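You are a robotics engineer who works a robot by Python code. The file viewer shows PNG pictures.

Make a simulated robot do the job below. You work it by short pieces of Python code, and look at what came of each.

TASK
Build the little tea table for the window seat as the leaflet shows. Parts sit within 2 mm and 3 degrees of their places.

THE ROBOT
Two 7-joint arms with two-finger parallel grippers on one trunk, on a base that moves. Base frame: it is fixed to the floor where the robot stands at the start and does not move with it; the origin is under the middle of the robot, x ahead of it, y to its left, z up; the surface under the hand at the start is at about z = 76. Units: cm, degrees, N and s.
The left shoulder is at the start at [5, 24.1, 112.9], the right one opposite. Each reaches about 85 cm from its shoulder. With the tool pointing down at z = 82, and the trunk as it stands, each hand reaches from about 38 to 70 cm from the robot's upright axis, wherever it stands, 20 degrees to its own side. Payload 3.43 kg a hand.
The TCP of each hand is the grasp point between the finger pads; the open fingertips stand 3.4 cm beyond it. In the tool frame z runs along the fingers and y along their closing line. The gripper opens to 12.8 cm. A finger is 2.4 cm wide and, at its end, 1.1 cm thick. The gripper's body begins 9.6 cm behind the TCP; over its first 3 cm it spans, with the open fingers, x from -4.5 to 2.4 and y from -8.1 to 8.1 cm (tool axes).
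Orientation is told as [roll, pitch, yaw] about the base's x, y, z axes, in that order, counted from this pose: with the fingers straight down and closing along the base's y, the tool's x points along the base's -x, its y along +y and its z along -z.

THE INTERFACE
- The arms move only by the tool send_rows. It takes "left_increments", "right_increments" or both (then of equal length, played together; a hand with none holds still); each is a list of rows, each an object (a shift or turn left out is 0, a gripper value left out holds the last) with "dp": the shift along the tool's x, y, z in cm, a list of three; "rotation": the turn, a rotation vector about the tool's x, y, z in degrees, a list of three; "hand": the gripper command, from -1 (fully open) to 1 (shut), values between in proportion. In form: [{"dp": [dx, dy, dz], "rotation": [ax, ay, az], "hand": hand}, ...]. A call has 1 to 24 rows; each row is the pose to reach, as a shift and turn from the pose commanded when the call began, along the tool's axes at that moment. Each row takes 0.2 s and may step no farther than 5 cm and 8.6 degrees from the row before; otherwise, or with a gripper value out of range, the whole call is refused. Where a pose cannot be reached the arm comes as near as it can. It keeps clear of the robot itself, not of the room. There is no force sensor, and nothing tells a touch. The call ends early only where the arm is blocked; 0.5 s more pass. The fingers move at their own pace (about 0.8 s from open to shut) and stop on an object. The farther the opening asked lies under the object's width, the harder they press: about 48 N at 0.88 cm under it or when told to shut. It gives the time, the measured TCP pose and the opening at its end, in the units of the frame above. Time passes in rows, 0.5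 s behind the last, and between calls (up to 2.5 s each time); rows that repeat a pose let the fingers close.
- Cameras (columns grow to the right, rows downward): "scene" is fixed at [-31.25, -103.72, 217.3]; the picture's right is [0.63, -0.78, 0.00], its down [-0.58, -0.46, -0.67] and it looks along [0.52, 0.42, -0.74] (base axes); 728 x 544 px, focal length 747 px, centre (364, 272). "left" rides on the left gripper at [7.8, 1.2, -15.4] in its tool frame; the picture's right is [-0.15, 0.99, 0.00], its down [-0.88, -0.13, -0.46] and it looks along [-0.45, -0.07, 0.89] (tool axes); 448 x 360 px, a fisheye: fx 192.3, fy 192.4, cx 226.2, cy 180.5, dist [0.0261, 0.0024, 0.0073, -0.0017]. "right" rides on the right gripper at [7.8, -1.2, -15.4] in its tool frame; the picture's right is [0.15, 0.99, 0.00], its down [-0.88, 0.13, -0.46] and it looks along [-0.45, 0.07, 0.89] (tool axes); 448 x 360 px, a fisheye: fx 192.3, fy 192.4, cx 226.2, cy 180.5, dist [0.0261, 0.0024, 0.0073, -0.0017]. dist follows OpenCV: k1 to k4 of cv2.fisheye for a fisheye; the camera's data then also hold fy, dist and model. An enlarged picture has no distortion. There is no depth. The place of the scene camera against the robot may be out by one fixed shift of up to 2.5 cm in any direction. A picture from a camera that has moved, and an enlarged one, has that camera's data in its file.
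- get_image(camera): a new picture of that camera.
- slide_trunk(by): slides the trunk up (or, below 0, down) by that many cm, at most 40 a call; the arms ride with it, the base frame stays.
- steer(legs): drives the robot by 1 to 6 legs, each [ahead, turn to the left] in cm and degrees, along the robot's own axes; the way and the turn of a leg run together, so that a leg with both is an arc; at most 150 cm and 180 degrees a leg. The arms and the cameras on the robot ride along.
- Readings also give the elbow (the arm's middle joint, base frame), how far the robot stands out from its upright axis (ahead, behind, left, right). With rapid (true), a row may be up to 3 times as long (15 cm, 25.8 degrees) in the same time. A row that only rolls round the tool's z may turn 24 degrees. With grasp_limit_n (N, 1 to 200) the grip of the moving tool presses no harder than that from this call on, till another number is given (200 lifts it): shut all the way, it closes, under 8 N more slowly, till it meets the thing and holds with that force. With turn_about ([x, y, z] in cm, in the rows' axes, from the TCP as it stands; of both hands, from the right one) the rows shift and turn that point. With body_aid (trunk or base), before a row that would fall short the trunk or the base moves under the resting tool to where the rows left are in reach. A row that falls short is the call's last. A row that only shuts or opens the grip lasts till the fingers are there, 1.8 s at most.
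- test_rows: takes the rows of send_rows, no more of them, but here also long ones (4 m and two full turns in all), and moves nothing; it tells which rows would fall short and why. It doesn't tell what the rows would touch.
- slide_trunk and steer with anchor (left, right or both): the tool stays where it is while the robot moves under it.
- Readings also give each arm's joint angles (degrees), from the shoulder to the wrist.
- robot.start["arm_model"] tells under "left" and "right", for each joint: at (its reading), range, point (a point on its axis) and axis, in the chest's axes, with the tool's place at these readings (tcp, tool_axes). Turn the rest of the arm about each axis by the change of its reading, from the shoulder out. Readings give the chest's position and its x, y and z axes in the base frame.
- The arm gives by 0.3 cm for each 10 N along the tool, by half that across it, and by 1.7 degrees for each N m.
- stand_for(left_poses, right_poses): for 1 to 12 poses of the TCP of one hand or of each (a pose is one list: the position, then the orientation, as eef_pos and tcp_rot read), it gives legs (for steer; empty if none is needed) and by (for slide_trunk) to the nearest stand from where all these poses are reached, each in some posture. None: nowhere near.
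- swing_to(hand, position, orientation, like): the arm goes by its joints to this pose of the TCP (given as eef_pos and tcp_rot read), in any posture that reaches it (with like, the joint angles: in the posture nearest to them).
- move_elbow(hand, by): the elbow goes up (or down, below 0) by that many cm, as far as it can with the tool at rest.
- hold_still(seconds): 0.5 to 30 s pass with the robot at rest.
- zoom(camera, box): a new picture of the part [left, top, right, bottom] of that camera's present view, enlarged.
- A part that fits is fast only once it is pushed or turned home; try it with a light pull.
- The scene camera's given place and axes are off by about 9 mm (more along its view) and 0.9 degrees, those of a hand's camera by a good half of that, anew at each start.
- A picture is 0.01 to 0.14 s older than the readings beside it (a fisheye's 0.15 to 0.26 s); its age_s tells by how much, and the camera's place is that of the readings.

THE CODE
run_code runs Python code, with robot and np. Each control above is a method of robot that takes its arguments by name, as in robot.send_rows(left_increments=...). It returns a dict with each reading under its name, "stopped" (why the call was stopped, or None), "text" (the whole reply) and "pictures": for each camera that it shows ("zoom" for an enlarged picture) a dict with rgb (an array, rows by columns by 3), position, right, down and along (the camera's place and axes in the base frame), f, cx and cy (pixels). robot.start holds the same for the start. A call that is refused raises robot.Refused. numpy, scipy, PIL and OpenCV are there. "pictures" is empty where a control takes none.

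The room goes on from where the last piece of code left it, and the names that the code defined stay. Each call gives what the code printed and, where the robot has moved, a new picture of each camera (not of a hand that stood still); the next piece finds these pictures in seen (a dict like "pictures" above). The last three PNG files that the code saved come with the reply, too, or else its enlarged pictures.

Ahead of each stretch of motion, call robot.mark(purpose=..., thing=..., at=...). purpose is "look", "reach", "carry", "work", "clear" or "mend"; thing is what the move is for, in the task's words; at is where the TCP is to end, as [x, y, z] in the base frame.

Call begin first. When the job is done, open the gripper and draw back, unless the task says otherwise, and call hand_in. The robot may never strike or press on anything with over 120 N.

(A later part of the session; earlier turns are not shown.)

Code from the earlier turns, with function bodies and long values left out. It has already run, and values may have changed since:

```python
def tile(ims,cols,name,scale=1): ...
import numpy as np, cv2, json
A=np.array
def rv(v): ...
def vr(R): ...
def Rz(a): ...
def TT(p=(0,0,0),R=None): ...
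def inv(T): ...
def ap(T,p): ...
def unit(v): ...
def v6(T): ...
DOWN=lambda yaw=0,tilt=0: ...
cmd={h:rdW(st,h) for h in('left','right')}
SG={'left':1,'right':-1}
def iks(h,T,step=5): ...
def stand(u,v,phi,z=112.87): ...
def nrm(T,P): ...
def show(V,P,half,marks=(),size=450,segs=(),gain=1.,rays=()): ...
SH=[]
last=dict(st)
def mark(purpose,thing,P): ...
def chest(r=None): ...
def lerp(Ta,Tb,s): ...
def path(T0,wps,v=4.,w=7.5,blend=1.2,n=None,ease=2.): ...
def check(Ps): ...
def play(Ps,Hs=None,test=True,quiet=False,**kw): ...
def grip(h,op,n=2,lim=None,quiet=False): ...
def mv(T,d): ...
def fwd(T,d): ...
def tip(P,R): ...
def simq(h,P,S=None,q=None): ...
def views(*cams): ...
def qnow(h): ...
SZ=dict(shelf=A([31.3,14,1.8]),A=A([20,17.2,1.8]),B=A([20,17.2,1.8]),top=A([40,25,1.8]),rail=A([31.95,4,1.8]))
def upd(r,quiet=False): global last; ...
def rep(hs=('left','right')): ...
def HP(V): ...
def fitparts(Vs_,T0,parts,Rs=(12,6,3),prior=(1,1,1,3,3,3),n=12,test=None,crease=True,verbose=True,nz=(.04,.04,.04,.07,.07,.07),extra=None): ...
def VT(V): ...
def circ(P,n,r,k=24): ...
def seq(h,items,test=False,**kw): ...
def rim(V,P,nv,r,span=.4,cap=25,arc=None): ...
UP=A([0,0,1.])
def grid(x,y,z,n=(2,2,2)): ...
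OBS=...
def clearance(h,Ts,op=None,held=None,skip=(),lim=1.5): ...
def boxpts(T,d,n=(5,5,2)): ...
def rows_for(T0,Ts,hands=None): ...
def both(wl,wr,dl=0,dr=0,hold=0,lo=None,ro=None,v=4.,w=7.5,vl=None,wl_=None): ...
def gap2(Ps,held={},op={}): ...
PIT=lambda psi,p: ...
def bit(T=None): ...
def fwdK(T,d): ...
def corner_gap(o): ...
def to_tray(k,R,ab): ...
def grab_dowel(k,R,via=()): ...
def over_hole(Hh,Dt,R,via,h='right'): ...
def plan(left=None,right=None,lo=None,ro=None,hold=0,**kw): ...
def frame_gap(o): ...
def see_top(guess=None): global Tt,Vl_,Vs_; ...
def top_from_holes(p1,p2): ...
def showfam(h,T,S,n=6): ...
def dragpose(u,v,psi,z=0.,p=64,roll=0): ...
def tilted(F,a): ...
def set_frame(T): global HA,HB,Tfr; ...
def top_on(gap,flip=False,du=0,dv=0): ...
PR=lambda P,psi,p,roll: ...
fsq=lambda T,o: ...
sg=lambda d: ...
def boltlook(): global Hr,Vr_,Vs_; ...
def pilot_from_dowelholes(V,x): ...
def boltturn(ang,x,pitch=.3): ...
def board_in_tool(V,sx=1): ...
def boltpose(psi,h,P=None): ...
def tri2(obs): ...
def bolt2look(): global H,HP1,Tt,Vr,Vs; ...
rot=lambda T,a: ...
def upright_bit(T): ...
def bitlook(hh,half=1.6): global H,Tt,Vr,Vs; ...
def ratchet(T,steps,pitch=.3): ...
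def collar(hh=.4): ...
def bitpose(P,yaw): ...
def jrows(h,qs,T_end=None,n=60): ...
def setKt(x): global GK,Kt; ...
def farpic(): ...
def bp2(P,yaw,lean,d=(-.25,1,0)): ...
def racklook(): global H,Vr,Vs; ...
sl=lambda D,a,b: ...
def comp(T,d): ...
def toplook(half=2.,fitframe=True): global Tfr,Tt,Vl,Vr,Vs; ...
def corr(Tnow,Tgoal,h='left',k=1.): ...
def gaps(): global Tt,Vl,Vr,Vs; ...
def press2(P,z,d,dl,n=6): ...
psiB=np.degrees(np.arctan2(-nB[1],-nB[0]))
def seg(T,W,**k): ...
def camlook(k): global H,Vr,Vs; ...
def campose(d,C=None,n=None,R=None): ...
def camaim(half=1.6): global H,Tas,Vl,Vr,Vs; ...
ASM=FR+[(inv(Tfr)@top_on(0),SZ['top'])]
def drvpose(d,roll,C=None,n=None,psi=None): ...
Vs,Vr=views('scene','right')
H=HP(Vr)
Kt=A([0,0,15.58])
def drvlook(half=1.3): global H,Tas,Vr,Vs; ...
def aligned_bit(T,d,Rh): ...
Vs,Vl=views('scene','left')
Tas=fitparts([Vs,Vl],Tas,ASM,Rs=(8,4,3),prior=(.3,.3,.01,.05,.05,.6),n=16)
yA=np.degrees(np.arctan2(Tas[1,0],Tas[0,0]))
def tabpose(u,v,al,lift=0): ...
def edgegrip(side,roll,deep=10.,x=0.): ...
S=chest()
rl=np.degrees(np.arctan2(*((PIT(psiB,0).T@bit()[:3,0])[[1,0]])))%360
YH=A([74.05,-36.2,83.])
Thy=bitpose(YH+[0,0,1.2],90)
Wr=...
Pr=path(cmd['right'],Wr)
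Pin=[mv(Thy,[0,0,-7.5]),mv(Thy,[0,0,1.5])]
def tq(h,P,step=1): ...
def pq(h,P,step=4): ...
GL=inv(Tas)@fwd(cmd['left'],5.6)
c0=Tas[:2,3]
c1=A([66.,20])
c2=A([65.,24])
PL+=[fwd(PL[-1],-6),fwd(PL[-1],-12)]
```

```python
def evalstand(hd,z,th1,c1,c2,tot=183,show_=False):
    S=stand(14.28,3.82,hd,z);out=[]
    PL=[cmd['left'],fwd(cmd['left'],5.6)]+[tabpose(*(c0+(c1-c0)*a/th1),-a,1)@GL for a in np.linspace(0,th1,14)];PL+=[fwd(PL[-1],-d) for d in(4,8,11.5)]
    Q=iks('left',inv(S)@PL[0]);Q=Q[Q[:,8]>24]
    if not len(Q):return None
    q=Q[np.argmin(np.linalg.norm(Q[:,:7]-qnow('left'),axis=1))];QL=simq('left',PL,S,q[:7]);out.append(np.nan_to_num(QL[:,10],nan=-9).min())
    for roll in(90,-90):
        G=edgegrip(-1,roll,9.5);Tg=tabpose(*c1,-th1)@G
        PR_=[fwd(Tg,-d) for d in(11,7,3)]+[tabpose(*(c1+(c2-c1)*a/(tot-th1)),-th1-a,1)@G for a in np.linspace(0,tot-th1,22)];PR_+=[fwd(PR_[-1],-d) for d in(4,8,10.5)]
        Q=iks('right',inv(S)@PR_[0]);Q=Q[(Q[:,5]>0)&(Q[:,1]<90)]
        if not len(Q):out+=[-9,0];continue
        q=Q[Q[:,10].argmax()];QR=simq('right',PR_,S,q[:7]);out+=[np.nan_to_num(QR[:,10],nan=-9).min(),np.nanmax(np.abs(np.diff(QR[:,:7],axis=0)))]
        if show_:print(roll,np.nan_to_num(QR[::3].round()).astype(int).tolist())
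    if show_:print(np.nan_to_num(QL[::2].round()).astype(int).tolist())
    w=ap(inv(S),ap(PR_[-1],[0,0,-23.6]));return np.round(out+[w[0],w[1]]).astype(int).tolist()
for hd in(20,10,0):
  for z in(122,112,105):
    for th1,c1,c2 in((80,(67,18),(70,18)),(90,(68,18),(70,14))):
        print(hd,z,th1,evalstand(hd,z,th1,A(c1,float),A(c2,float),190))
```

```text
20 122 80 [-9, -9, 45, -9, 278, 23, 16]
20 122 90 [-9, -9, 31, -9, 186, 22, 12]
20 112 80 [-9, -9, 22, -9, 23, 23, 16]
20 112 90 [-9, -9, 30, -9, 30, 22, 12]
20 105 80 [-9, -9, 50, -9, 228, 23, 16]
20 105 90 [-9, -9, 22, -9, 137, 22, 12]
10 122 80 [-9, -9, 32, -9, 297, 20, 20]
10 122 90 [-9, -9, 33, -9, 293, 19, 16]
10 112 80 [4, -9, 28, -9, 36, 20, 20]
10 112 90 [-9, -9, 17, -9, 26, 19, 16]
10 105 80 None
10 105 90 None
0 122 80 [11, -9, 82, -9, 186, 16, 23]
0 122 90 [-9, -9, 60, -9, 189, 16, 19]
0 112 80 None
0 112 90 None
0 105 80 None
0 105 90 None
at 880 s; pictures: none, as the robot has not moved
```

```python
for hd,z in((35.1,122),(35.1,114),(25,118)):
    print(hd,z,evalstand(hd,z,62,A([66.,18]),A([74.,15]),190,True))
```

```text
90 [[50, 54, -79, 38, -2, 99, -32, 20, -48, -12, 16], [48, 56, -75, 63, -4, 76, -29, 19, -49, -12, 39], [27, 67, -59, 86, 5, 51, -39, 12, -52, -12, 58], [3, 70, -41, 104, 30, 31, -66, 7, -53, -12, 40], [-22, 48, -12, 117, 50, 10, -102, -1, -47, -20, 27], [-26, 5, 1, 123, 42, -9, -127, -7, -27, -29, 21], [-22, 0, -13, 120, -74, -24, -22, -5, -24, -29, 23], [-9, 0, -28, 110, -87, -56, -14, 2, -23, -31, 23], [10, -1, -39, 92, -84, -87, -10, 12, -22, -30, 22], [17, 1, -65, 92, -77, -113, -9, 15, -23, -29, 2]]
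-90 [[50, 54, -79, 38, -2, 99, 148, 20, -48, -12, 16], [48, 56, -75, 63, -4, 76, 151, 19, -49, -12, 21], [27, 67, -59, 86, 5, 51, 141, 12, -52, -12, 31], [3, 70, -41, 104, 30, 31, 114, 7, -53, -12, 40], [-22, 48, -12, 117, 50, 10, 78, -1, -47, -20, 27], [-26, 5, 1, 123, 42, -9, 53, -7, -27, -29, 21], [-22, 0, -13, 120, -74, -24, 158, -5, -24, -29, 14], [-9, 0, -28, 110, -87, -56, 166, 2, -23, -31, 6], [10, -1, -39, 92, -84, -87, 170, 12, -22, -30, 2], [17, 1, -65, 92, -77, -113, 171, 15, -23, -29, 1]]
[[34, 21, -98, 112, -61, -56, 4, 21, 34, -25, 32], [39, 15, -95, 104, -55, -53, 4, 24, 30, -24, 38], [42, 21, -93, 104, -58, -38, 12, 25, 33, -22, 40], [46, 25, -91, 101, -70, -23, 29, 26, 35, -20, 43], [61, 25, -105, 94, -97, -25, 69, 30, 35, -14, 42], [74, 20, -119, 84, -115, -36, 99, 33, 33, -9, 28], [78, 13, -127, 70, -127, -49, 119, 35, 30, -7, 20], [77, 6, -130, 50, -138, -64, 135, 35, 26, -8, 17], [74, 4, -131, 34, -143, -78, 143, 34, 25, -10, 16], [72, 8, -130, 27, -147, -88, 145, 34, 27, -11, 17]]
35.1 122 [16, 2, 56, 1, 56, 28, 5]
90 [[60, 66, -85, 56, 2, 91, -26, 18, -52, -7, 24], [61, 65, -84, 76, 1, 71, -24, 18, -51, -7, 44], [37, 77, -64, 98, 9, 46, -33, 11, -54, -7, 46], [11, 83, -45, 116, 46, 28, -72, 7, -55, -5, 28], [4, 80, -43, 129, 106, 33, -136, 7, -54, -7, 15], [17, 68, -60, 136, 129, 58, -169, 10, -52, -12, 3], [69, 48, -115, 133, 145, 105, -162, 25, -46, -9, 10], [-4, 0, -30, 121, -76, -62, -32, 4, -23, -31, 23], [15, -1, -41, 103, -81, -91, -25, 14, -22, -30, 22], [0, 0, 0, 0, 0, 0, 0, 0, 0, 0, 0]]
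-90 [[77, 65, -114, 56, 15, 92, 147, 19, -51, -4, 23], [75, 64, -105, 76, 11, 72, 149, 20, -51, -4, 23], [71, 78, -103, 98, 23, 48, 137, 13, -54, -3, 35], [46, 85, -82, 116, 54, 31, 103, 9, -55, -3, 28], [28, 83, -70, 129, 106, 37, 46, 8, -55, -5, 15], [42, 70, -87, 136, 129, 65, 18, 13, -53, -9, 8], [49, 51, -94, 133, 138, 96, 7, 21, -47, -14, 11], [24, 27, -61, 121, 123, 99, -16, 17, -37, -26, 16], [20, 5, -47, 103, 106, 99, -23, 17, -25, -29, 16], [0, 0, 0, 0, 0, 0, 0, 0, 0, 0, 0]]
[[40, 21, -93, 125, -47, -61, -10, 24, 33, -23, 19], [44, 15, -90, 116, -41, -58, -9, 26, 30, -22, 28], [47, 22, -87, 116, -37, -42, -6, 27, 34, -20, 28], [50, 27, -85, 112, -37, -24, 0, 27, 36, -18, 32], [49, 28, -78, 105, -35, -4, -1, 27, 37, -18, 39], [53, 28, -76, 95, -22, 15, -10, 28, 37, -17, 49], [57, 24, -76, 82, -22, 33, -9, 30, 35, -16, 47], [61, 17, -75, 65, -22, 52, -9, 32, 31, -14, 40], [64, 16, -76, 53, -19, 66, -11, 32, 31, -13, 39], [66, 22, -78, 50, -15, 75, -13, 32, 34, -12, 40]]
35.1 114 [19, -9, 217, -9, 20, 28, 5]
90 [[64, 41, -92, 30, 1, 101, -27, 27, -43, -11, 14], [65, 44, -90, 57, 0, 77, -25, 27, -44, -10, 38], [57, 59, -86, 84, 9, 50, -34, 20, -50, -10, 60], [46, 66, -79, 104, 36, 27, -64, 16, -52, -10, 40], [-2, 45, -24, 117, 57, -2, -107, 6, -46, -22, 27], [-15, 7, -9, 124, 22, -19, -107, -1, -28, -30, 20], [-13, 0, -23, 121, -55, -28, -43, 0, -24, -31, 23], [1, 0, -39, 109, -77, -61, -22, 7, -23, -31, 23], [28, 1, -60, 89, -67, -99, -12, 20, -23, -27, 16], [0, 0, 0, 0, 0, 0, 0, 0, 0, 0, 0]]
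-90 [[64, 41, -92, 30, 1, 101, 153, 27, -43, -11, 14], [65, 44, -90, 57, 0, 77, 155, 27, -44, -10, 17], [57, 59, -86, 84, 9, 50, 146, 20, -50, -10, 26], [46, 66, -79, 104, 36, 27, 116, 16, -52, -10, 40], [-2, 45, -24, 117, 57, -2, 73, 6, -46, -22, 27], [-15, 7, -9, 124, 22, -19, 73, -1, -28, -30, 20], [-13, 0, -23, 121, -55, -28, 137, 0, -24, -31, 23], [1, 0, -39, 109, -77, -61, 158, 7, -23, -31, 14], [28, 1, -60, 89, -67, -99, 168, 20, -23, -27, 4], [0, 0, 0, 0, 0, 0, 0, 0, 0, 0, 0]]
[[33, 29, -94, 124, -58, -66, -3, 20, 37, -24, 20], [39, 23, -91, 117, -50, -63, -3, 23, 34, -23, 27], [42, 31, -88, 117, -50, -47, 3, 23, 38, -21, 27], [44, 37, -86, 115, -54, -30, 13, 23, 41, -19, 29], [42, 39, -77, 109, -78, -11, 39, 22, 42, -18, 35], [26, 31, -48, 100, -61, 23, 12, 18, 39, -24, 44], [33, 29, -48, 88, -49, 38, 3, 21, 38, -23, 52], [41, 25, -50, 73, -44, 54, -2, 25, 36, -21, 48], [45, 26, -51, 64, -39, 66, -5, 26, 36, -19, 49], [46, 33, -51, 61, -34, 75, -8, 25, 40, -18, 40]]
25 118 [20, -9, 31, -9, 31, 27, 9]
at 880 s; pictures: none, as the robot has not moved
```

```python
S2=stand(14.28,3.82,35.1,114.6)
def GLob(ob,r=2.5):
    R=PIT(-90+ob,0)@Rz(-90);return tip(A([0,0,12.7])-r*R[:,2],R)
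for ob in(8,12,16):
    T=Tas@GLob(ob);print(ob,ap(inv(S),ap(T,[0,0,-23.6])),tq('left',[lerp(cmd['left'],T,s) for s in(.3,.6,1)]))
c1=A([67.5,16.]);th1=78;GL=GLob(12)
PL=[tabpose(*(c0+(c1-c0)*a/th1),-a,1)@GL for a in np.linspace(0,th1,12)];PL+=[fwd(PL[-1],-d) for d in(4,8,11.5)]
Q=iks('left',inv(S2)@PL[0]);q=Q[np.argmin(np.linalg.norm(Q[:,:7]-qnow('left'),axis=1))];print(np.nan_to_num(simq('left',PL,S2,q[:7])[::2].round()).astype(int).tolist())
c2=A([63.,15.]);tot=181
def pusher(h,Tt_,off=7.5,gap=0.,up=0.,lean=None,S_=S2):
    """shut fingers beside an end of the top, to turn it clockwise; left: B end, right: A end"""
    s=1 if h=='right' else -1;P=ap(Tt_,[s*(20+1.2+gap),-s*off,12.7+up]);n=s*Tt_[:3,0]
    d=P-ap(S_,[5,24.1*SG[h],0]);r=np.hypot(d[0],d[1]);e=unit([d[0],d[1],0])
    L=np.degrees(np.arcsin(np.clip((r-50)/25,0,.6))) if lean is None else lean
    return P,n,e,L,r
for a in np.linspace(th1,tot,6):
    T=tabpose(*(c1+(c2-c1)*(a-th1)/(tot-th1)),-a)
    print(round(a),[(pusher(h,T)[0][:2].round().tolist(),round(pusher(h,T)[3]),round(pusher(h,T)[4])) for h in('left','right')])
print([ (k,last[k]) for k in last if 'stand' in k or 'out' in k])
```

```text
8 [ 20.76  -4.01 -27.66] every row is in reach
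12 [ 19.82  -5.84 -27.66] every row is in reach
16 [ 19.01  -7.74 -27.66] every row is in reach
[[35, 2, -89, 109, -49, -74, -15, 23, 23, -25, 25], [40, 14, -85, 114, -41, -54, -13, 25, 30, -23, 30], [44, 22, -81, 112, -34, -31, -10, 26, 34, -21, 32], [49, 26, -78, 102, -30, -5, -7, 27, 36, -19, 42], [54, 23, -76, 86, -24, 22, -9, 29, 34, -17, 46], [60, 13, -75, 62, -23, 50, -9, 32, 29, -15, 36], [64, 9, -75, 45, -21, 69, -12, 33, 27, -13, 32], [66, 15, -77, 41, -17, 78, -14, 33, 30, -12, 37]]
78 [([45.0, 20.0], 0, 41), ([90.0, 12.0], 31, 63)]
99 [([47.0, 27.0], 0, 43), ([86.0, 4.0], 15, 57)]
119 [([51.0, 33.0], 0, 47), ([80.0, -2.0], 0, 49)]
140 [([58.0, 37.0], 9, 54), ([72.0, -6.0], 0, 40)]
160 [([65.0, 38.0], 27, 61), ([63.0, -7.0], 0, 31)]
181 [([72.0, 36.0], 37, 68), ([54.0, -6.0], 0, 23)]
[('stands out', [41.0, 28.0, 39.2, 68.5]), ("left joints allow a turn about the tool's z of", [210.0, -150.0]), ("right joints allow a turn about the tool's z of", [50.0, -290.0])]
at 880 s; pictures: scene
```

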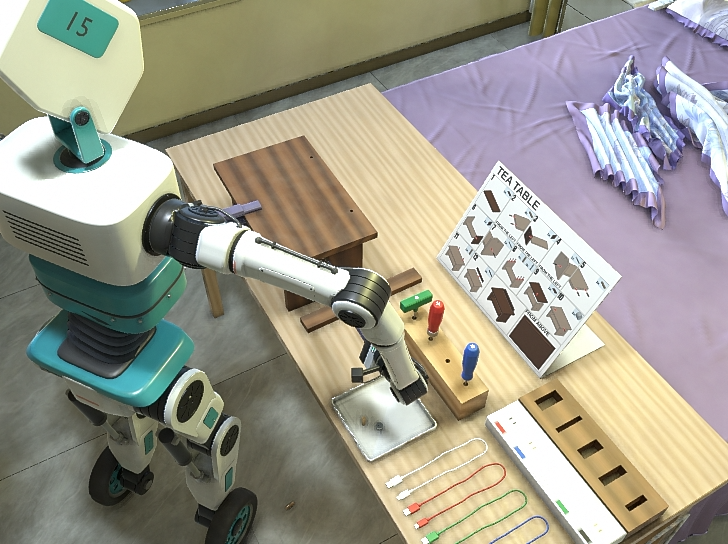

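```python
mark('clear','cam',fwdK(cmd['right'],-3.5))
seq('right',[(fwdK(cmd['right'],-.9),2,None),(fwdK(cmd['right'],-3.5),2,None)],quiet=True)
C,n,ims=drvlook(1.3)
Vl,=views('left');Tas=fitparts([Vl],Tas,ASM,Rs=(8,4,3),prior=(.2,.2,.01,.05,.05,.3),n=16)
tile([ims[0]],1,'b.png')
Wr=[TT((63,-26,100),PIT(psiB,35)@Rz(180+(rl-180)*.62)),TT((69,-31,107),PIT(psiB,72)@Rz(180+(rl-180)*.2)),mv(Thy,[-.3,.3,4.5]),(Thy,1.2)]
Tas[2,3]=81.43;Tas[:3,:3]=Rz(np.degrees(np.arctan2(Tas[1,0],Tas[0,0])));yA=np.degrees(np.arctan2(Tas[1,0],Tas[0,0]));c0=Tas[:2,3].copy()
GL=GLob(15);TLg=Tas@GL
Ps,Hs=both([lerp(cmd['left'],TLg,.5),TLg],[fwdK(cmd['right'],-1.5)]+Wr,dl=6,hold=3,lo=[(0,3.0)],vl=1.3,wl_=3)
print(len(Ps['left']),check(Ps),gap2(Ps).min());OBS['top']=(Tas@ASM[3][0],SZ['top']);print(clearance('left',Ps['left'][6:],3.0))
```

```text
t 881.4 cam [62.23 -2.12 90.9 ] in bit frame [-0.15  0.12  3.18] dev [ 0.1  -0.23 -0.04 -0.1   0.42 -0.12] op 2.65 q [  47.   86. -132.   69.   41.  102.  121.]
fit [('left', 80)] in 80 med 0.56 pos [62.84 15.33 81.5 ] d [-0.05  0.02 -0.    0.05 -0.01  0.01] sd [0.04 0.05 0.01 0.08 0.04 0.08] [-0.    0.06  0.   -0.02 -0.   -0.1 ]
28 ['every row is in reach', 'every row is in reach'] 24.0
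{'finger/top': (0.4, 0, 22), 'body/top': (1.34, 7, 22)}
at 881 s; pictures: scene, right, b.png
```

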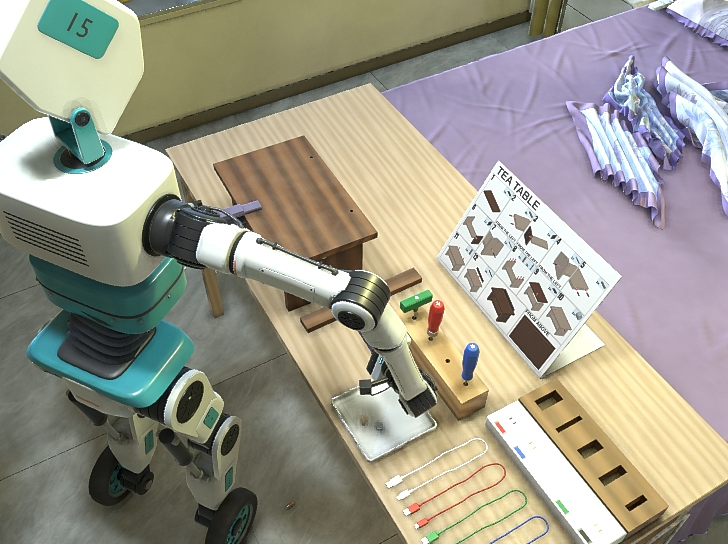

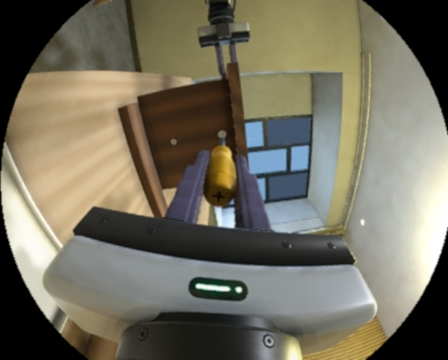

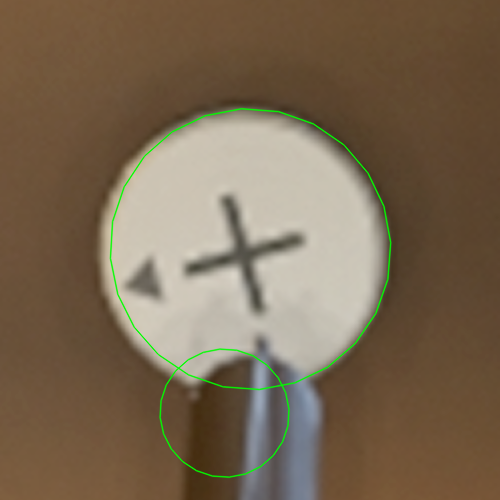

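```python
setKt(SH[0](256,420));Thy=bitpose(YH+[0,0,1.2],90);Wr[-2:]=[mv(Thy,[-.3,.3,4.5]),(Thy,1.2)]
Ps,Hs=both([lerp(cmd['left'],TLg,.5),TLg],[fwdK(cmd['right'],-1.5)]+Wr,dl=8,hold=3,lo=[(0,3.0)],vl=1.3,wl_=3)
mark('carry','cross screwdriver',mv(Thy,[0,0,-7.5]));play(Ps,Hs)
def racklook(RH):
    global Vs,Vr,H
    Vs,Vr=views('scene','right');H=HP(Vr);B=bit(H)
    ph=rim(Vr,RH,UP,.52,span=.6);s1=rim.sc;ps=rim(Vs,RH,UP,.52,span=.5)
    print('hole by hand cam',ph,round(s1,2),'scene',ps,'bit',B[:3,3],'e',ph-B[:3,3])
    sg=circ(ap(B,[0,0,-.9]),B[:3,2],.3)
    return ph-B[:3,3],[show(Vr,RH+[0,0,1],1.6,size=450,segs=sg+circ(ph,UP,.52),gain=1.2),show(Vs,RH+[0,0,1],2,size=450,segs=sg+circ(ps,UP,.52),marks=[B[:3,3]])]
e,ims=racklook(YH);Vl,=views('left');T=fitparts([Vs,Vl],Tas,ASM,Rs=(8,4,3),prior=(.5,.5,.01,.05,.05,1),n=16);print(v6(inv(GL)@inv(T)@HP(Vl)))
tile(ims,2,'b.png')
```

```text
Traceback (most recent call last):
  File "code310", line 1, in <module>
    setKt(SH[0](256,420));Thy=bitpose(YH+[0,0,1.2],90);Wr[-2:]=[mv(Thy,[-.3,.3,4.5]),(Thy,1.2)]
          ~~^^^
IndexError: list index out of range
at 881 s; pictures: none, as the robot has not moved
```

```python
C,n,ims=drvlook(1.3)
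B=bit(H);x0=nrm(VT(Vr),ap(B,[0,0,-.9]));setKt(x0+SH[0](256,420)-SH[0](224,413))
Thy=bitpose(YH+[0,0,1.2],90);Wr[-2:]=[mv(Thy,[-.3,.3,4.5]),(Thy,1.2)]
Ps,Hs=both([lerp(cmd['left'],TLg,.5),TLg],[fwdK(cmd['right'],-1.5)]+Wr,dl=8,hold=3,lo=[(0,3.0)],vl=1.3,wl_=3)
mark('carry','cross screwdriver',mv(Thy,[0,0,-7.5]));play(Ps,Hs)
def racklook(RH):
    global Vs,Vr,H
    Vs,Vr=views('scene','right');H=HP(Vr);B=bit(H)
    ph=rim(Vr,RH,UP,.52,span=.6);s1=rim.sc;ps=rim(Vs,RH,UP,.52,span=.5)
    print('hole by hand cam',ph,round(s1,2),'scene',ps,'bit',B[:3,3],'e',ph-B[:3,3])
    sg=circ(ap(B,[0,0,-.9]),B[:3,2],.3)
    return ph-B[:3,3],[show(Vr,RH+[0,0,1],1.6,size=450,segs=sg+circ(ph,UP,.52),gain=1.2),show(Vs,RH+[0,0,1],2,size=450,segs=sg+circ(ps,UP,.52),marks=[B[:3,3]])]
e,ims=racklook(YH);Vl,=views('left');T=fitparts([Vs,Vl],Tas,ASM,Rs=(8,4,3),prior=(.5,.5,.01,.05,.05,1),n=16);print(v6(inv(GL)@inv(T)@HP(Vl)))
tile(ims,2,'b.png')
```

```text
t 881.4 cam [62.26 -2.06 90.83] in bit frame [-0.15  0.11  3.17] dev [ 0.1  -0.23 -0.04 -0.1   0.42 -0.12] op 2.65 q [  47.   86. -132.   69.   41.  102.  121.]
Kt [-0.34 -0.02 15.58]
L t 888.9 tip [60.41 14.78 94.13] dev [ 0.03  0.   -0.17  0.15  0.24  0.32] cam  op 2.98 q [28, 1, -91, 94, -61, -70, -3]
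R t 888.9 tip [ 74.05 -36.29  96.38] dev [-0.05 -0.23 -0.28  0.2   0.38 -0.11] cam  op 2.65 q [13, 119, -48, 85, -56, 64, 96]
hole by hand cam [ 74.15 -36.04  83.  ] 0.46 scene [ 74.17 -36.14  83.  ] bit [ 73.91 -36.4   83.94] e [ 0.24  0.35 -0.94]
fit [('scene', 87), ('left', 57)] in 134 med 0.59 pos [62.88 15.31 81.45] d [-0.03 -0.08  0.02  0.01 -0.02  0.12] sd [0.01 0.03 0.03 0.03 0.03 0.02] [ 0.03 -0.04  0.04 -0.03 -0.01 -0.09]
[-0.   -0.33  0.07  0.24  0.15  0.07]
at 889 s; pictures: scene, right, left, b.png
```

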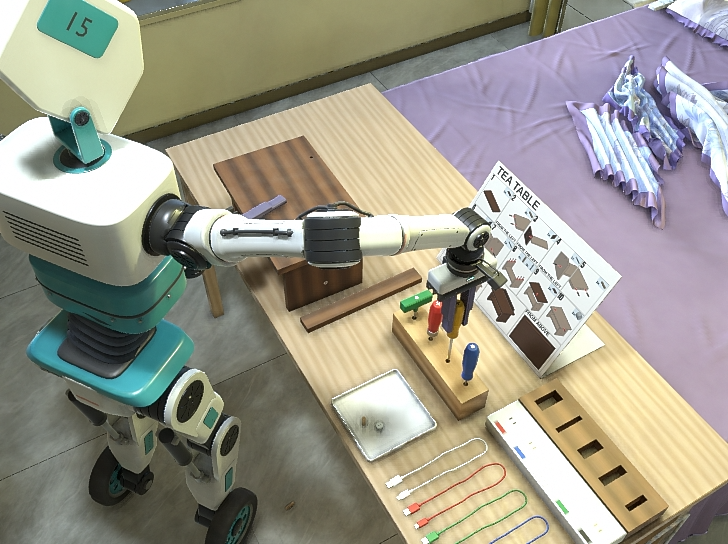

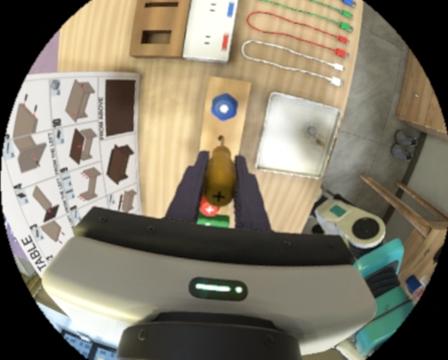

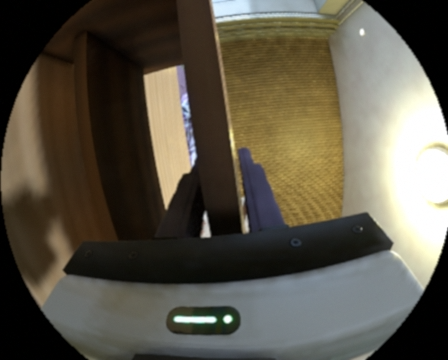

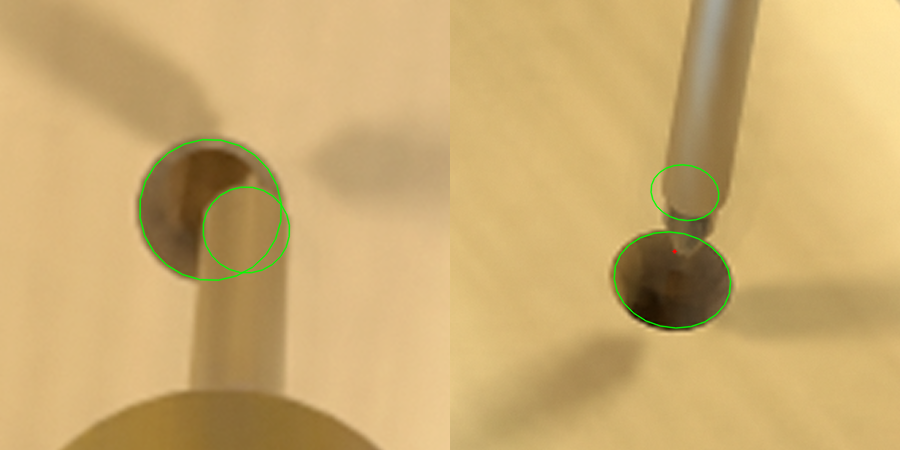

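```python
Tr0=mv(cmd['right'],[e[0]-.03,e[1],-.5]);Tl0=mv(cmd['left'],[0,0,.28])
play({'right':[lerp(cmd['right'],Tr0,.6),Tr0,Tr0],'left':[lerp(cmd['left'],Tl0,.6),Tl0,Tl0]},{'right':[None]*3,'left':[None,None,1.]},test=False,quiet=True)
e,ims=racklook(YH);print(last['left_opening'],chest()[2,3]);assert np.hypot(*e[:2])<.3
dz=76.62-bit(H)[2,3];Lsave=cmd['left'].copy();C0=chest()
upd(robot.slide_trunk(by=float(dz),anchor='left'));cmd['right']=chest()@inv(C0)@cmd['right'];print(chest()[2,3]);rep()
```

```text
hole by hand cam [ 74.06 -36.09  83.  ] 0.55 scene [ 74.17 -36.14  83.  ] bit [ 74.09 -36.    83.63] e [-0.04 -0.09 -0.63]
1.79 121.85999999999999
114.86999999999999
L t 892.2 tip [60.41 14.78 94.41] dev [ 0.08  0.11 -0.32  0.1   0.02  0.42] cam  op 1.79 q [31, 0, -87, 105, -54, -74, -15]
R t 892.2 tip [ 74.25 -35.97  88.89] dev [ 0.04 -0.14 -0.2   0.1   0.38 -0.11] cam  op 2.65 q [13, 118, -48, 84, -58, 65, 97]
at 892 s; pictures: scene, right, left
```

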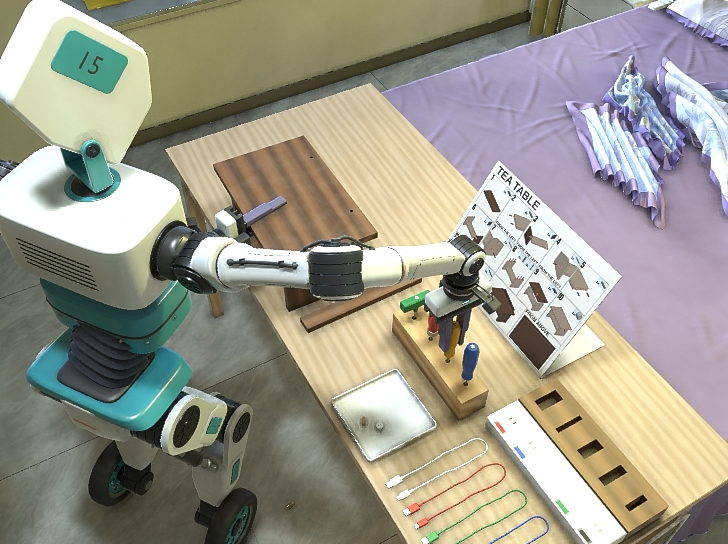

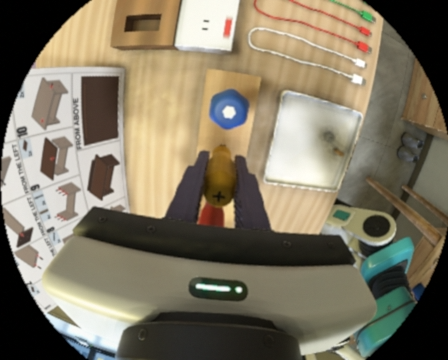

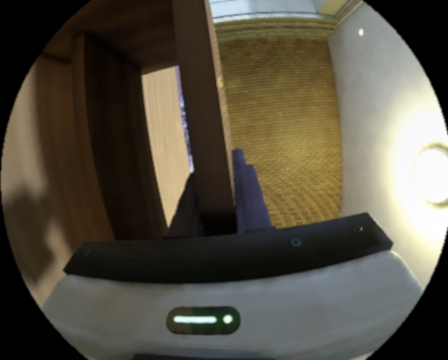

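```python
mark('clear','cross screwdriver',mv(cmd['right'],[0,0,9]));grip('right',4.6,1,quiet=True);assert last['right_opening']>4
Tyg2=cmd['right'].copy()
Vs,Vl=views('scene','left');Tas=fitparts([Vs,Vl],Tas,ASM,Rs=(8,4,3),prior=(.5,.5,.01,.05,.05,1),n=16);GLc=inv(Tas)@cmd['left'];GLm=inv(Tas)@HP(Vl)
mark('carry','tea table',tabpose(*c1,-81)@GLc)
Ps,Hs=both([(mv(cmd['left'],[0,0,1.8]),.6)],[(mv(cmd['right'],[0,0,9.5]),2.)],hold=1);play(Ps,Hs)
Vs,Vl=views('scene','left');T=fitparts([Vs,Vl],HP(Vl)@inv(GLm),ASM,Rs=(20,8,4,3),prior=(.5,.5,.5,2,2,1),n=16,nz=(.15,.15,.15,.3,.3,.3))
print(v6(inv(Tas)@T),'slip',v6(inv(GLm)@inv(T)@HP(Vl)),'feet',ap(T,[[sx*16.5,sy*10,-5.4] for sx in(1,-1) for sy in(1,-1)])[:,2]-76.03,last['left_opening'])
```

```text
fit [('scene', 90), ('left', 53)] in 130 med 0.52 pos [62.88 15.34 81.44] d [-0.04 -0.05  0.    0.02 -0.01  0.12] sd [0.01 0.01 0.01 0.02 0.03 0.02] [-0.01  0.03  0.01 -0.05 -0.13 -0.05]
L t 895.5 tip [60.41 14.78 96.21] dev [ 0.37  0.07 -1.17 -0.31  3.11  0.23] cam  op 1.79 q [31, -1, -85, 108, -49, -76, -20]
R t 895.5 tip [ 74.25 -35.97  98.39] dev [-0.08 -0.12 -0.27  0.1   0.48 -0.11] cam  op 4.57 q [15, 125, -42, 82, -53, 76, 94]
fit [('scene', 75), ('left', 54)] in 122 med 0.29 pos [62.28 15.03 82.27] d [-0.14 -0.24  0.19  0.03  0.06 -0.02] sd [0.02 0.05 0.04 0.07 0.04 0.03] [-0.14  0.19 -0.17 -0.01 -0.18 -0.02]
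[-0.33  0.59  0.83  3.21  0.42 -0.01] slip [ 0.07  0.01  0.02 -0.06 -0.16 -0.06] feet [1.29 0.18 1.51 0.4 ] 1.79
at 896 s; pictures: scene, right, left
```

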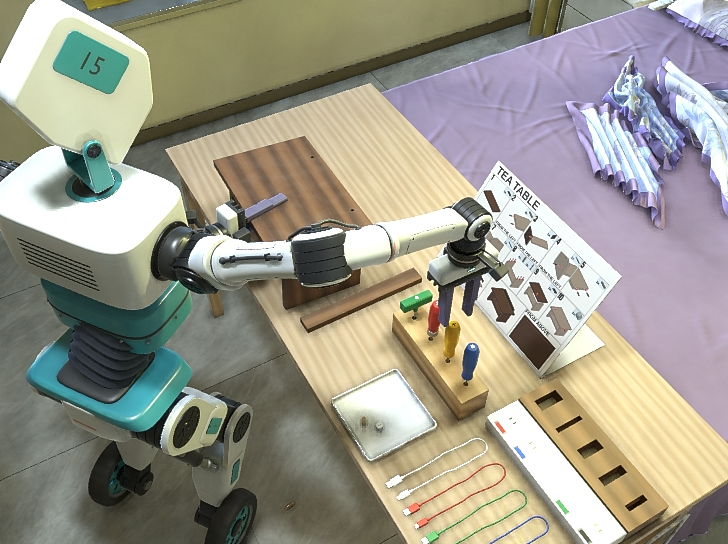

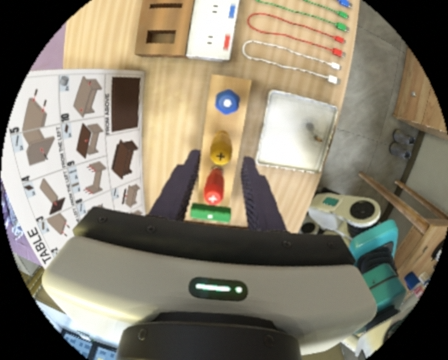

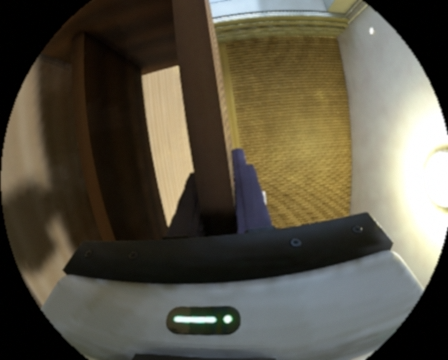

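```python
FPT=np.vstack([grid((-1.18,1.18),(-1.05,1.05),(-.6,3.4),(5,5,21)),grid((-1.2,1.2),(-1.7,1.7),(-4,-.6),(3,5,8))])
TOPL=ASM[3][0]
def pushpose(h,Tt_,R,off=7.5,gap=0.,zt=92.6):
    s=1 if h=='right' else -1;n=s*Tt_[:3,0];P=ap(Tt_,[s*21.,-s*off,0]);P=P+R[:,2]/abs(R[2,2])*(94.5-zt);P[2]=zt
    T=tip(P,R)
    for i in range(6):
        q=ap(inv(Tt_@TOPL),ap(T,FPT));m=np.abs(q[:,2])<=.9;d=np.abs(q[m,0]).min()-20;T=mv(T,(gap-d)*n)
    return T
def leanR(h,P,yaw,lo=36,hi=51):
    d=P-ap(chest(),[5,24.1*SG[h],0]);r=np.hypot(d[0],d[1]);e=unit([d[0],d[1],0]);want=np.clip(r,lo,hi)
    L=np.degrees(np.arcsin(np.clip((r-want)/25,-.6,.62)));return rv(L*unit(np.cross([0,0,-1],e)))@DOWN(yaw)
def pushers(Tt_,gap=0.,zt=92.6):
    out={}
    for h,s,yaw in(('left',-1,195),('right',1,180)):
        P=ap(Tt_,[s*21.,-s*7.5,12.7]);out[h]=pushpose(h,Tt_,leanR(h,P,yaw,hi=52 if h=='left' else 51),gap=gap,zt=zt)
    return out
th1=81
def loaded(T,k=1.):
    ax=unit(np.cross(T[:3,2],[0,0,1]));return TT(T[:3,3]+[0,0,2.3*k],rv(3.*k*ax)@T[:3,:3])
c0=Tas[:2,3].copy();yA=np.degrees(np.arctan2(Tas[1,0],Tas[0,0]));Tas0=tabpose(*c0,0);GLc2=inv(Tas0)@Tas@GLc
WL=[loaded(tabpose(*(c0+(c1-c0)*a/th1),-a)@GLc2) for a in np.linspace(0,th1,7)]
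TL1=tabpose(*c1,-th1)@GLc2;WL+=[(TL1,.7)]
P0=pushers(tabpose(*c1,-th1),gap=1.2);TRa=mv(P0['right'],[0,0,7])
WR=[tip((76,-24,102),DOWN(125,5)),lerp(tip((82,-5,102),DOWN(165,12)),TRa,.3),TRa]
Ps,Hs=both(WL,WR,dr=3,hold=1,ro=[(3,0.)],wl_=5,vl=2.5);print(len(Ps['left']),check(Ps),gap2(Ps).min());pq('left',Ps['left']);pq('right',Ps['right'])
tabp=np.vstack([boxpts(inv(GLc2)@Tp,d) for Tp,d in ASM]);print(clearance('left',Ps['left'],held=tabp,skip=('top','A','B','shelf'),lim=2.5),clearance('right',Ps['right'],4.6,skip=('top','A','B','shelf'),lim=2.5))
```

```text
23 ['every row is in reach', 'every row is in reach'] 20.0
[[45, 6, -94, 111, -46, -74, -7], [52, 21, -91, 113, -42, -43, 2], [46, 25, -73, 101, -70, 1, 30], [46, 14, -56, 75, -47, 43, 4], [56, 2, -55, 44, -43, 70, -5], [56, 1, -55, 43, -45, 71, -5]]
[[14, 126, -42, 82, -51, 75, 94], [8, 125, -28, 83, -50, 80, 81], [-17, 129, -3, 78, -43, 80, 63], [-49, 135, 37, 60, -52, 84, 49], [-60, 140, 52, 65, -74, 64, 55], [-61, 140, 53, 65, -76, 62, 56]]
{'held/table': (0.08, 21, 23), 'held/rail': (1.49, 6, 23)} {'finger/drivers': (2.43, 0, 23)}
at 896 s; pictures: scene
```

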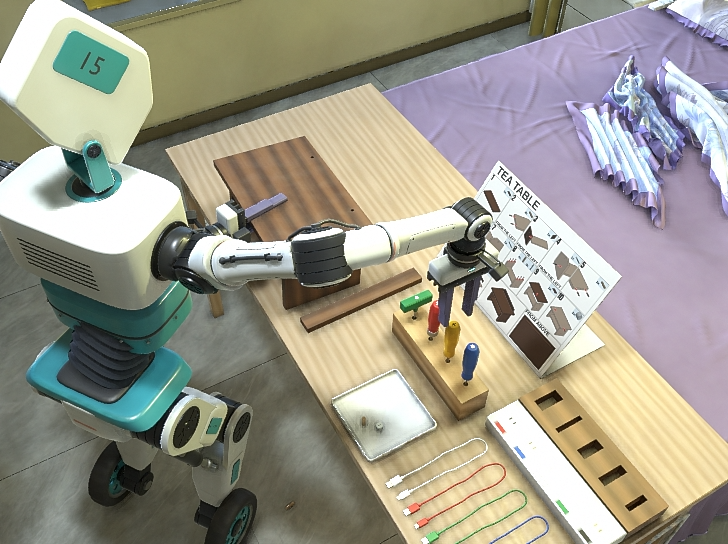

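```python
c2=A([63.,15.]);tot=181
def stroke2(Tstart,c2,ang,n=22,gap=-.15):
    y=np.degrees(np.arctan2(Tstart[1,0],Tstart[0,0]));cs=Tstart[:2,3];t=np.linspace(0,1,n+1)[1:];s=.45*t+.55*(3*t*t-2*t**3)
    L=[pushers(TT((*(cs+(c2-cs)*x),81.43),Rz(y-ang*x)),gap) for x in s];return {h:[p[h] for p in L] for h in('left','right')}
St=stroke2(tabpose(*c1,-th1),c2,tot-th1+2)
Rall=Ps['right'][4::4]+[TRa,P0['right']]+St['right'][::2];print(tq('right',Rall));pq('right',Ps['right']+[P0['right']]+St['right'],3)
TLo=fwd(TL1,-11.5);TLa=mv(P0['left'],[0,0,6])
WL2=[(TLo,2.5),tip((52,36,100),PIT(-68,35)@Rz(-90)),tip((46,24,100),PIT(-70,72)@Rz(-90)),TLa]
PL2=path(TL1,WL2);Lall=Ps['left'][4::6]+[TL1]+PL2[::3]+[P0['left']]+St['left'][::3];print(tq('left',Lall));pq('left',Ps['left']+PL2+[P0['left']]+St['left'],4)
save=dict(OBS);OBS['top']=(tabpose(*c1,-th1)@TOPL,SZ['top']);print(clearance('left',PL2[6:],3.,skip=('A','B','shelf'),lim=2.5),ap(PL2[0],[0,0,3.4]),ap(TLo,[0,0,3.4]));OBS.update(save)
print(gap2(St))
```

```text
every row is in reach
[[14, 126, -42, 82, -51, 75, 94], [13, 126, -41, 82, -51, 75, 93], [8, 125, -28, 83, -50, 80, 81], [-8, 126, -9, 80, -46, 82, 68], [-33, 132, 16, 71, -45, 81, 56], [-53, 138, 42, 59, -56, 81, 48], [-60, 140, 52, 65, -74, 64, 55], [-61, 140, 53, 65, -76, 62, 56], [-60, 141, 40, 73, -73, 51, 60], [-56, 139, 36, 73, -65, 58, 53], [-55, 134, 37, 73, -61, 71, 47], [-42, 128, 26, 88, -60, 71, 50], [-22, 122, 11, 108, -64, 69, 58], [-18, 121, 9, 115, -58, 74, 60], [-28, 121, 17, 115, -50, 82, 63], [-38, 122, 26, 116, -47, 86, 68]]
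every row is in reach
[[43, -1, -95, 108, -47, -84, -10], [48, 14, -93, 114, -43, -60, -3], [55, 25, -89, 109, -48, -26, 14], [40, 18, -57, 90, -58, 26, 13], [53, 6, -55, 55, -42, 62, -2], [56, 1, -55, 43, -45, 71, -5], [57, 4, -55, 43, -43, 72, -6], [59, 16, -57, 48, -40, 78, -4], [70, 36, -59, 79, -57, 79, 24], [91, 33, -75, 102, -70, 81, 56], [103, 10, -83, 103, -75, 94, 75], [96, 10, -87, 102, -84, 93, 72], [97, 16, -90, 96, -83, 91, 61], [97, 13, -91, 79, -84, 92, 46], [96, 11, -91, 71, -92, 82, 40], [92, 9, -91, 71, -106, 67, 45], [89, 6, -90, 67, -115, 58, 48]]
{} [66.33 18.93 94.41] [62.27 29.03 94.41]
[22. 23. 24. 26. 28. 29. 30. 31. 32. 32. 32. 32. 32. 32. 32. 31. 30. 29. 27. 26. 25. 24.]
at 896 s; pictures: scene
```

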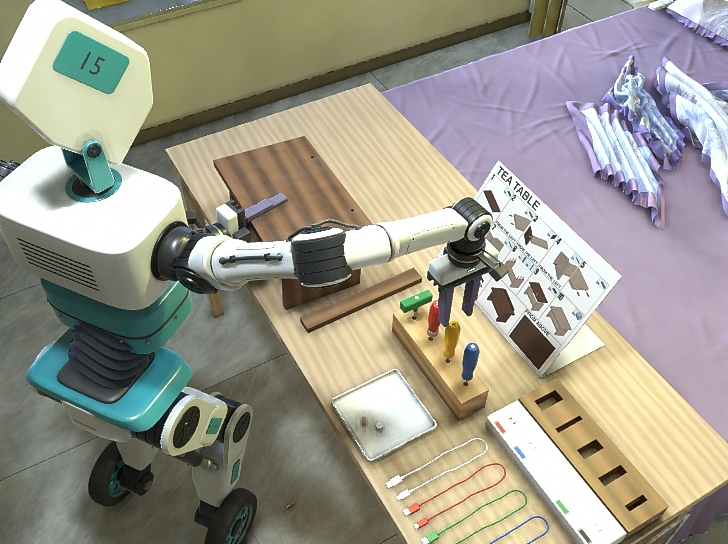

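```python
play(Ps,Hs,test=False)
Vs,Vl,Vr=views('scene','left','right');T0=HP(Vl)@inv(GLm);T0[2,3]=81.45
Tas=fitparts([Vs,Vl,Vr],T0,ASM,Rs=(20,8,4,3),prior=(1,1,.1,1,1,2),n=16,nz=(.15,.15,.15,.3,.3,.3))
print(v6(Tas),'slip',v6(inv(GLm)@inv(Tas)@HP(Vl)),'feet',ap(Tas,[[sx*17.45,sy*10,-5.4] for sx in(1,-1) for sy in(1,-1)]))
```

```text
L t 901.0 tip [66.56 18.36 94.41] dev [ 0.03  0.29 -0.15  0.63  0.04  0.82] cam  op 1.79 q [59, 3, -62, 44, -37, 68, -8]
R t 901.0 tip [91.91 11.69 99.6 ] dev [ 0.06 -0.24 -0.36 -0.1   0.39 -0.03] cam  op 0.03 q [-55, 145, 37, 64, -63, 56, 52]
fit [('scene', 99), ('left', 66), ('right', 42)] in 187 med 0.54 pos [67.59 16.3  81.73] d [ 0.06 -0.29  0.28 -0.18  0.14  0.06] sd [0.02 0.03 0.03 0.03 0.04 0.04] [-0.01  0.16  0.21 -0.18 -0.17 -0.19] [-0.12  0.26 -0.06  0.84 -0.16  0.4 ]
[67.59 16.3  81.73  0.49  0.14  7.66] slip [ 0.01  0.02 -0.06 -0.07 -0.23  0.01] feet [[83.54 28.58 76.38]
 [86.2   8.76 76.21]
 [48.95 23.93 76.45]
 [51.62  4.11 76.27]]
at 901 s; pictures: scene, right, left
```

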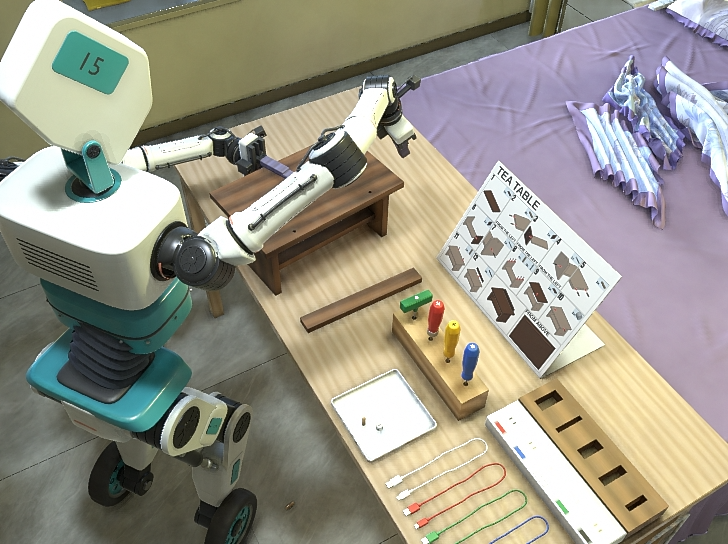

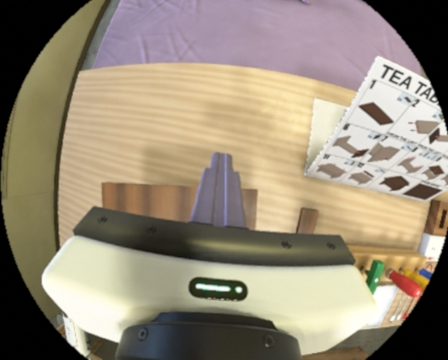

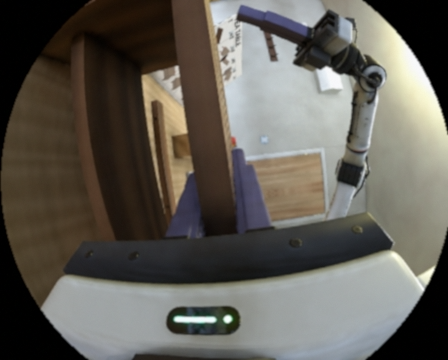

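```python
Tl=mv(cmd['left'],[0,0,-.2]);seq('left',[(Tl,1,None),(None,1,3.2)],quiet=True);print(last['left_opening']);assert last['left_opening']>2.8
Vs,Vl=views('scene','left');Tas[2,3]=81.43;Tas[:3,:3]=Rz(np.degrees(np.arctan2(Tas[1,0],Tas[0,0])))
Tas=fitparts([Vs,Vl],Tas,ASM,Rs=(12,6,3),prior=(1,1,.005,.02,.02,2),n=16,nz=(.15,.15,.15,.3,.3,.3));print(ap(inv(Tas),HP(Vl)[:3,3]))
def setobs(T):
    for k,(Tp,d) in zip(('shelf','A','B','top'),ASM):OBS[k]=(T@Tp,d)
setobs(Tas);P0=pushers(Tas,gap=1.);TLa=mv(P0['left'],[0,0,6])
WL2=[(fwd(Tl,-12.8),2.5),tip((53,35,100),PIT(-68,35)@Rz(-90)),tip((46,24,100),PIT(-70,72)@Rz(-90)),TLa,(P0['left'],1.5)]
Ps,Hs=both(WL2,[mv(P0['right'],[0,0,5]),(P0['right'],1.5)],dr=20,hold=2,lo=[(11,0.)]);print(len(Ps['left']),check(Ps),gap2(Ps).min())
print(clearance('left',Ps['left'][:13],3.2,lim=1),clearance('left',Ps['left'][13:],0,lim=2),clearance('right',Ps['right'],0,lim=2))
```

```text
3.19
fit [('scene', 94), ('left', 71)] in 145 med 0.71 pos [67.77 16.39 81.44] d [ 0.18  0.09  0.01 -0.03 -0.03 -0.51] sd [0.01 0.02 0.01 0.04 0.03 0.04] [ 0.05  0.13  0.12 -0.19 -0.09 -0.01]
[-1.66  5.41 12.57]
28 ['every row is in reach', 'every row is in reach'] 21.0
{'finger/top': (0.59, 1, 13)} {'finger/top': (1.03, 9, 15)} {'finger/top': (0.75, 25, 28)}
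at 902 s; pictures: scene, left
```

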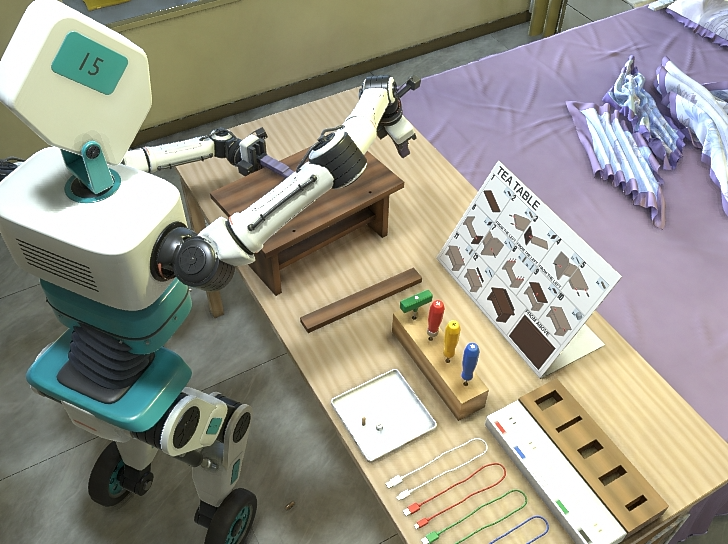

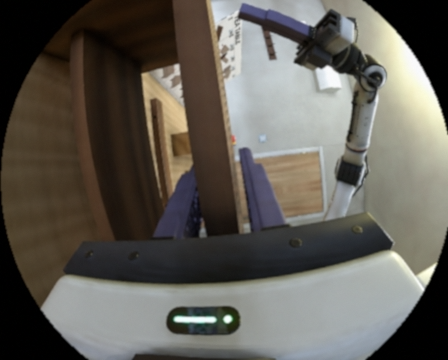

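```python
mark('reach','tea table',P0['left']);play(Ps,Hs,test=False)
Vs,Vl,Vr=views('scene','left','right');T=fitparts([Vs,Vl,Vr],Tas,ASM,Rs=(12,6,3),prior=(1,1,.005,.02,.02,2),n=16,nz=(.15,.15,.15,.3,.3,.3));Tas=T
for V in(Vl,Vr):
    q=ap(inv(Tas@TOPL),ap(HP(V),FPT));m=np.abs(q[:,2])<=.9;print(V['cam'],'gap',round(np.abs(q[m,0]).min()-20,2),'along',q[m,1].mean().round(1),'tip z',q[:,2].min().round(2))
yn=np.degrees(np.arctan2(Tas[1,0],Tas[0,0]));St=stroke2(Tas,c2,yn+93+2.5,n=20);Pc=pushers(Tas,gap=0.)
St={h:[lerp(cmd[h],Pc[h],.6),Pc[h]]+St[h] for h in St};print(yn,check(St))
print([max(np.linalg.norm(vr(a[:3,:3]@b[:3,:3].T)) for a,b in zip(St[h],St[h][1:])) for h in St],[max(np.linalg.norm(a[:3,3]-b[:3,3]) for a,b in zip(St[h],St[h][1:])) for h in St])
```

```text
L t 909.0 tip [44.69 21.05 92.6 ] dev [ 0.09 -0.09 -0.27  0.12  0.34  0.1 ] cam  op 0.0 q [102, 8, -94, 103, -78, 86, 74]
R t 909.0 tip [92.13 12.16 92.6 ] dev [-0.04 -0.23 -0.12  0.29  0.41 -0.08] cam  op 0.03 q [-60, 146, 34, 68, -66, 45, 57]
fit [('scene', 86), ('left', 21), ('right', 46)] in 132 med 0.54 pos [67.78 16.39 81.44] d [ 0.01 -0.    0.   -0.01 -0.   -0.01] sd [0.01 0.01 0.01 0.02 0.02 0.03] [ 0.05  0.13 -0.1  -0.13  0.04 -0.01] [-0.01  0.06 -0.   -0.12 -0.01  0.  ]
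left gap 0.81 along -7.3 tip z -1.67
right gap 0.87 along 7.8 tip z -2.38
7.143546533988242 ['every row is in reach', 'every row is in reach']
[np.float64(5.047798101735555), np.float64(6.0167419219756555)] [np.float64(2.2888496481664933), np.float64(2.906901609885409)]
at 909 s; pictures: scene, right, left
```

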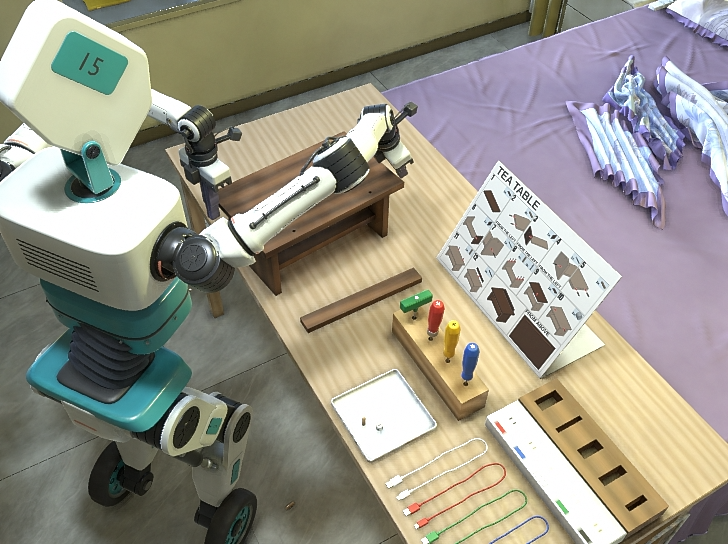

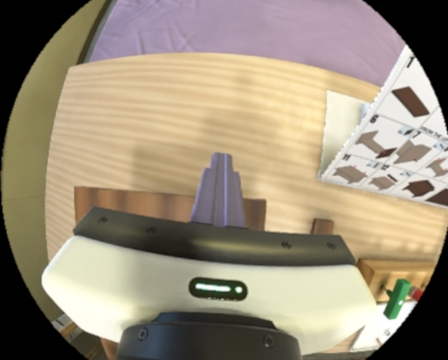

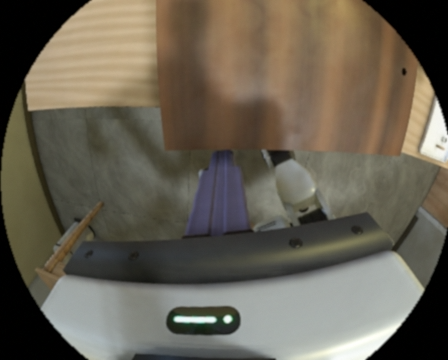

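```python
def stroke2(Tstart,c2,ang,n=22,gap=-.15,k=1):
    y=np.degrees(np.arctan2(Tstart[1,0],Tstart[0,0]));cs=Tstart[:2,3];t=np.linspace(0,1,n+1)[1:];s=.45*t+.55*(3*t*t-2*t**3)
    L=[pushers(TT((*(cs+(c2-cs)*x**k),81.43),Rz(y-ang*x)),gap) for x in s];return {h:[p[h] for p in L] for h in('left','right')}
St=stroke2(Tas,A([68.,16.4]),38,n=9);St={h:[lerp(cmd[h],Pc[h],.6),Pc[h]]+St[h] for h in St}
mark('work','tea table',pushers(tabpose(*c2,-181))['left']);play(St)
def tabfit(T0):
    global Vs,Vl,Vr,Tas
    Vs,Vl,Vr=views('scene','left','right');Tas=fitparts([Vs,Vl,Vr],T0,ASM,Rs=(45,25,12,6,3),prior=(2,2,.005,.02,.02,5),n=16,nz=(.1,.1,.1,.2,.2,.2));setobs(Tas)
    for V in(Vl,Vr):
        q=ap(inv(Tas@TOPL),ap(HP(V),FPT));m=np.abs(q[:,2])<=.9
        if m.any():print(V['cam'],'gap',round(np.abs(q[m,0]).min()-20,2),'along',q[m,1].mean().round(1),'tip z',q[:,2].min().round(2))
    y=np.degrees(np.arctan2(Tas[1,0],Tas[0,0]));print('yaw',round(y,1));return y
yn=tabfit(TT((68,16.4,81.44),Rz(yn-36)))
```

```text
L t 911.6 tip [53.44 33.83 92.6 ] dev [ 0.15  0.11 -0.34  0.01  0.73 -0.  ] cam  op 0.0 q [99, 12, -95, 78, -80, 90, 45]
R t 911.6 tip [82.57 -1.02 92.6 ] dev [ 0.11 -0.3  -0.22  0.09  0.16 -0.4 ] cam  op 0.03 q [-52, 134, 32, 72, -56, 73, 44]
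fit [('scene', 70), ('left', 25), ('right', 74)] in 149 med 0.47 pos [68.62 17.05 81.44] d [ 0.62  0.65  0.    0.   -0.01 -1.58] sd [0.01 0.01 0.01 0.02 0.02 0.03] [-0.06  0.09 -0.14 -0.1   0.07  0.36] [ 0.02 -0.03 -0.08  0.14  0.05  0.13]
left gap -0.08 along -6.8 tip z -1.65
right gap -0.11 along 8.7 tip z -1.62
yaw -30.4
at 912 s; pictures: scene, right, left
```

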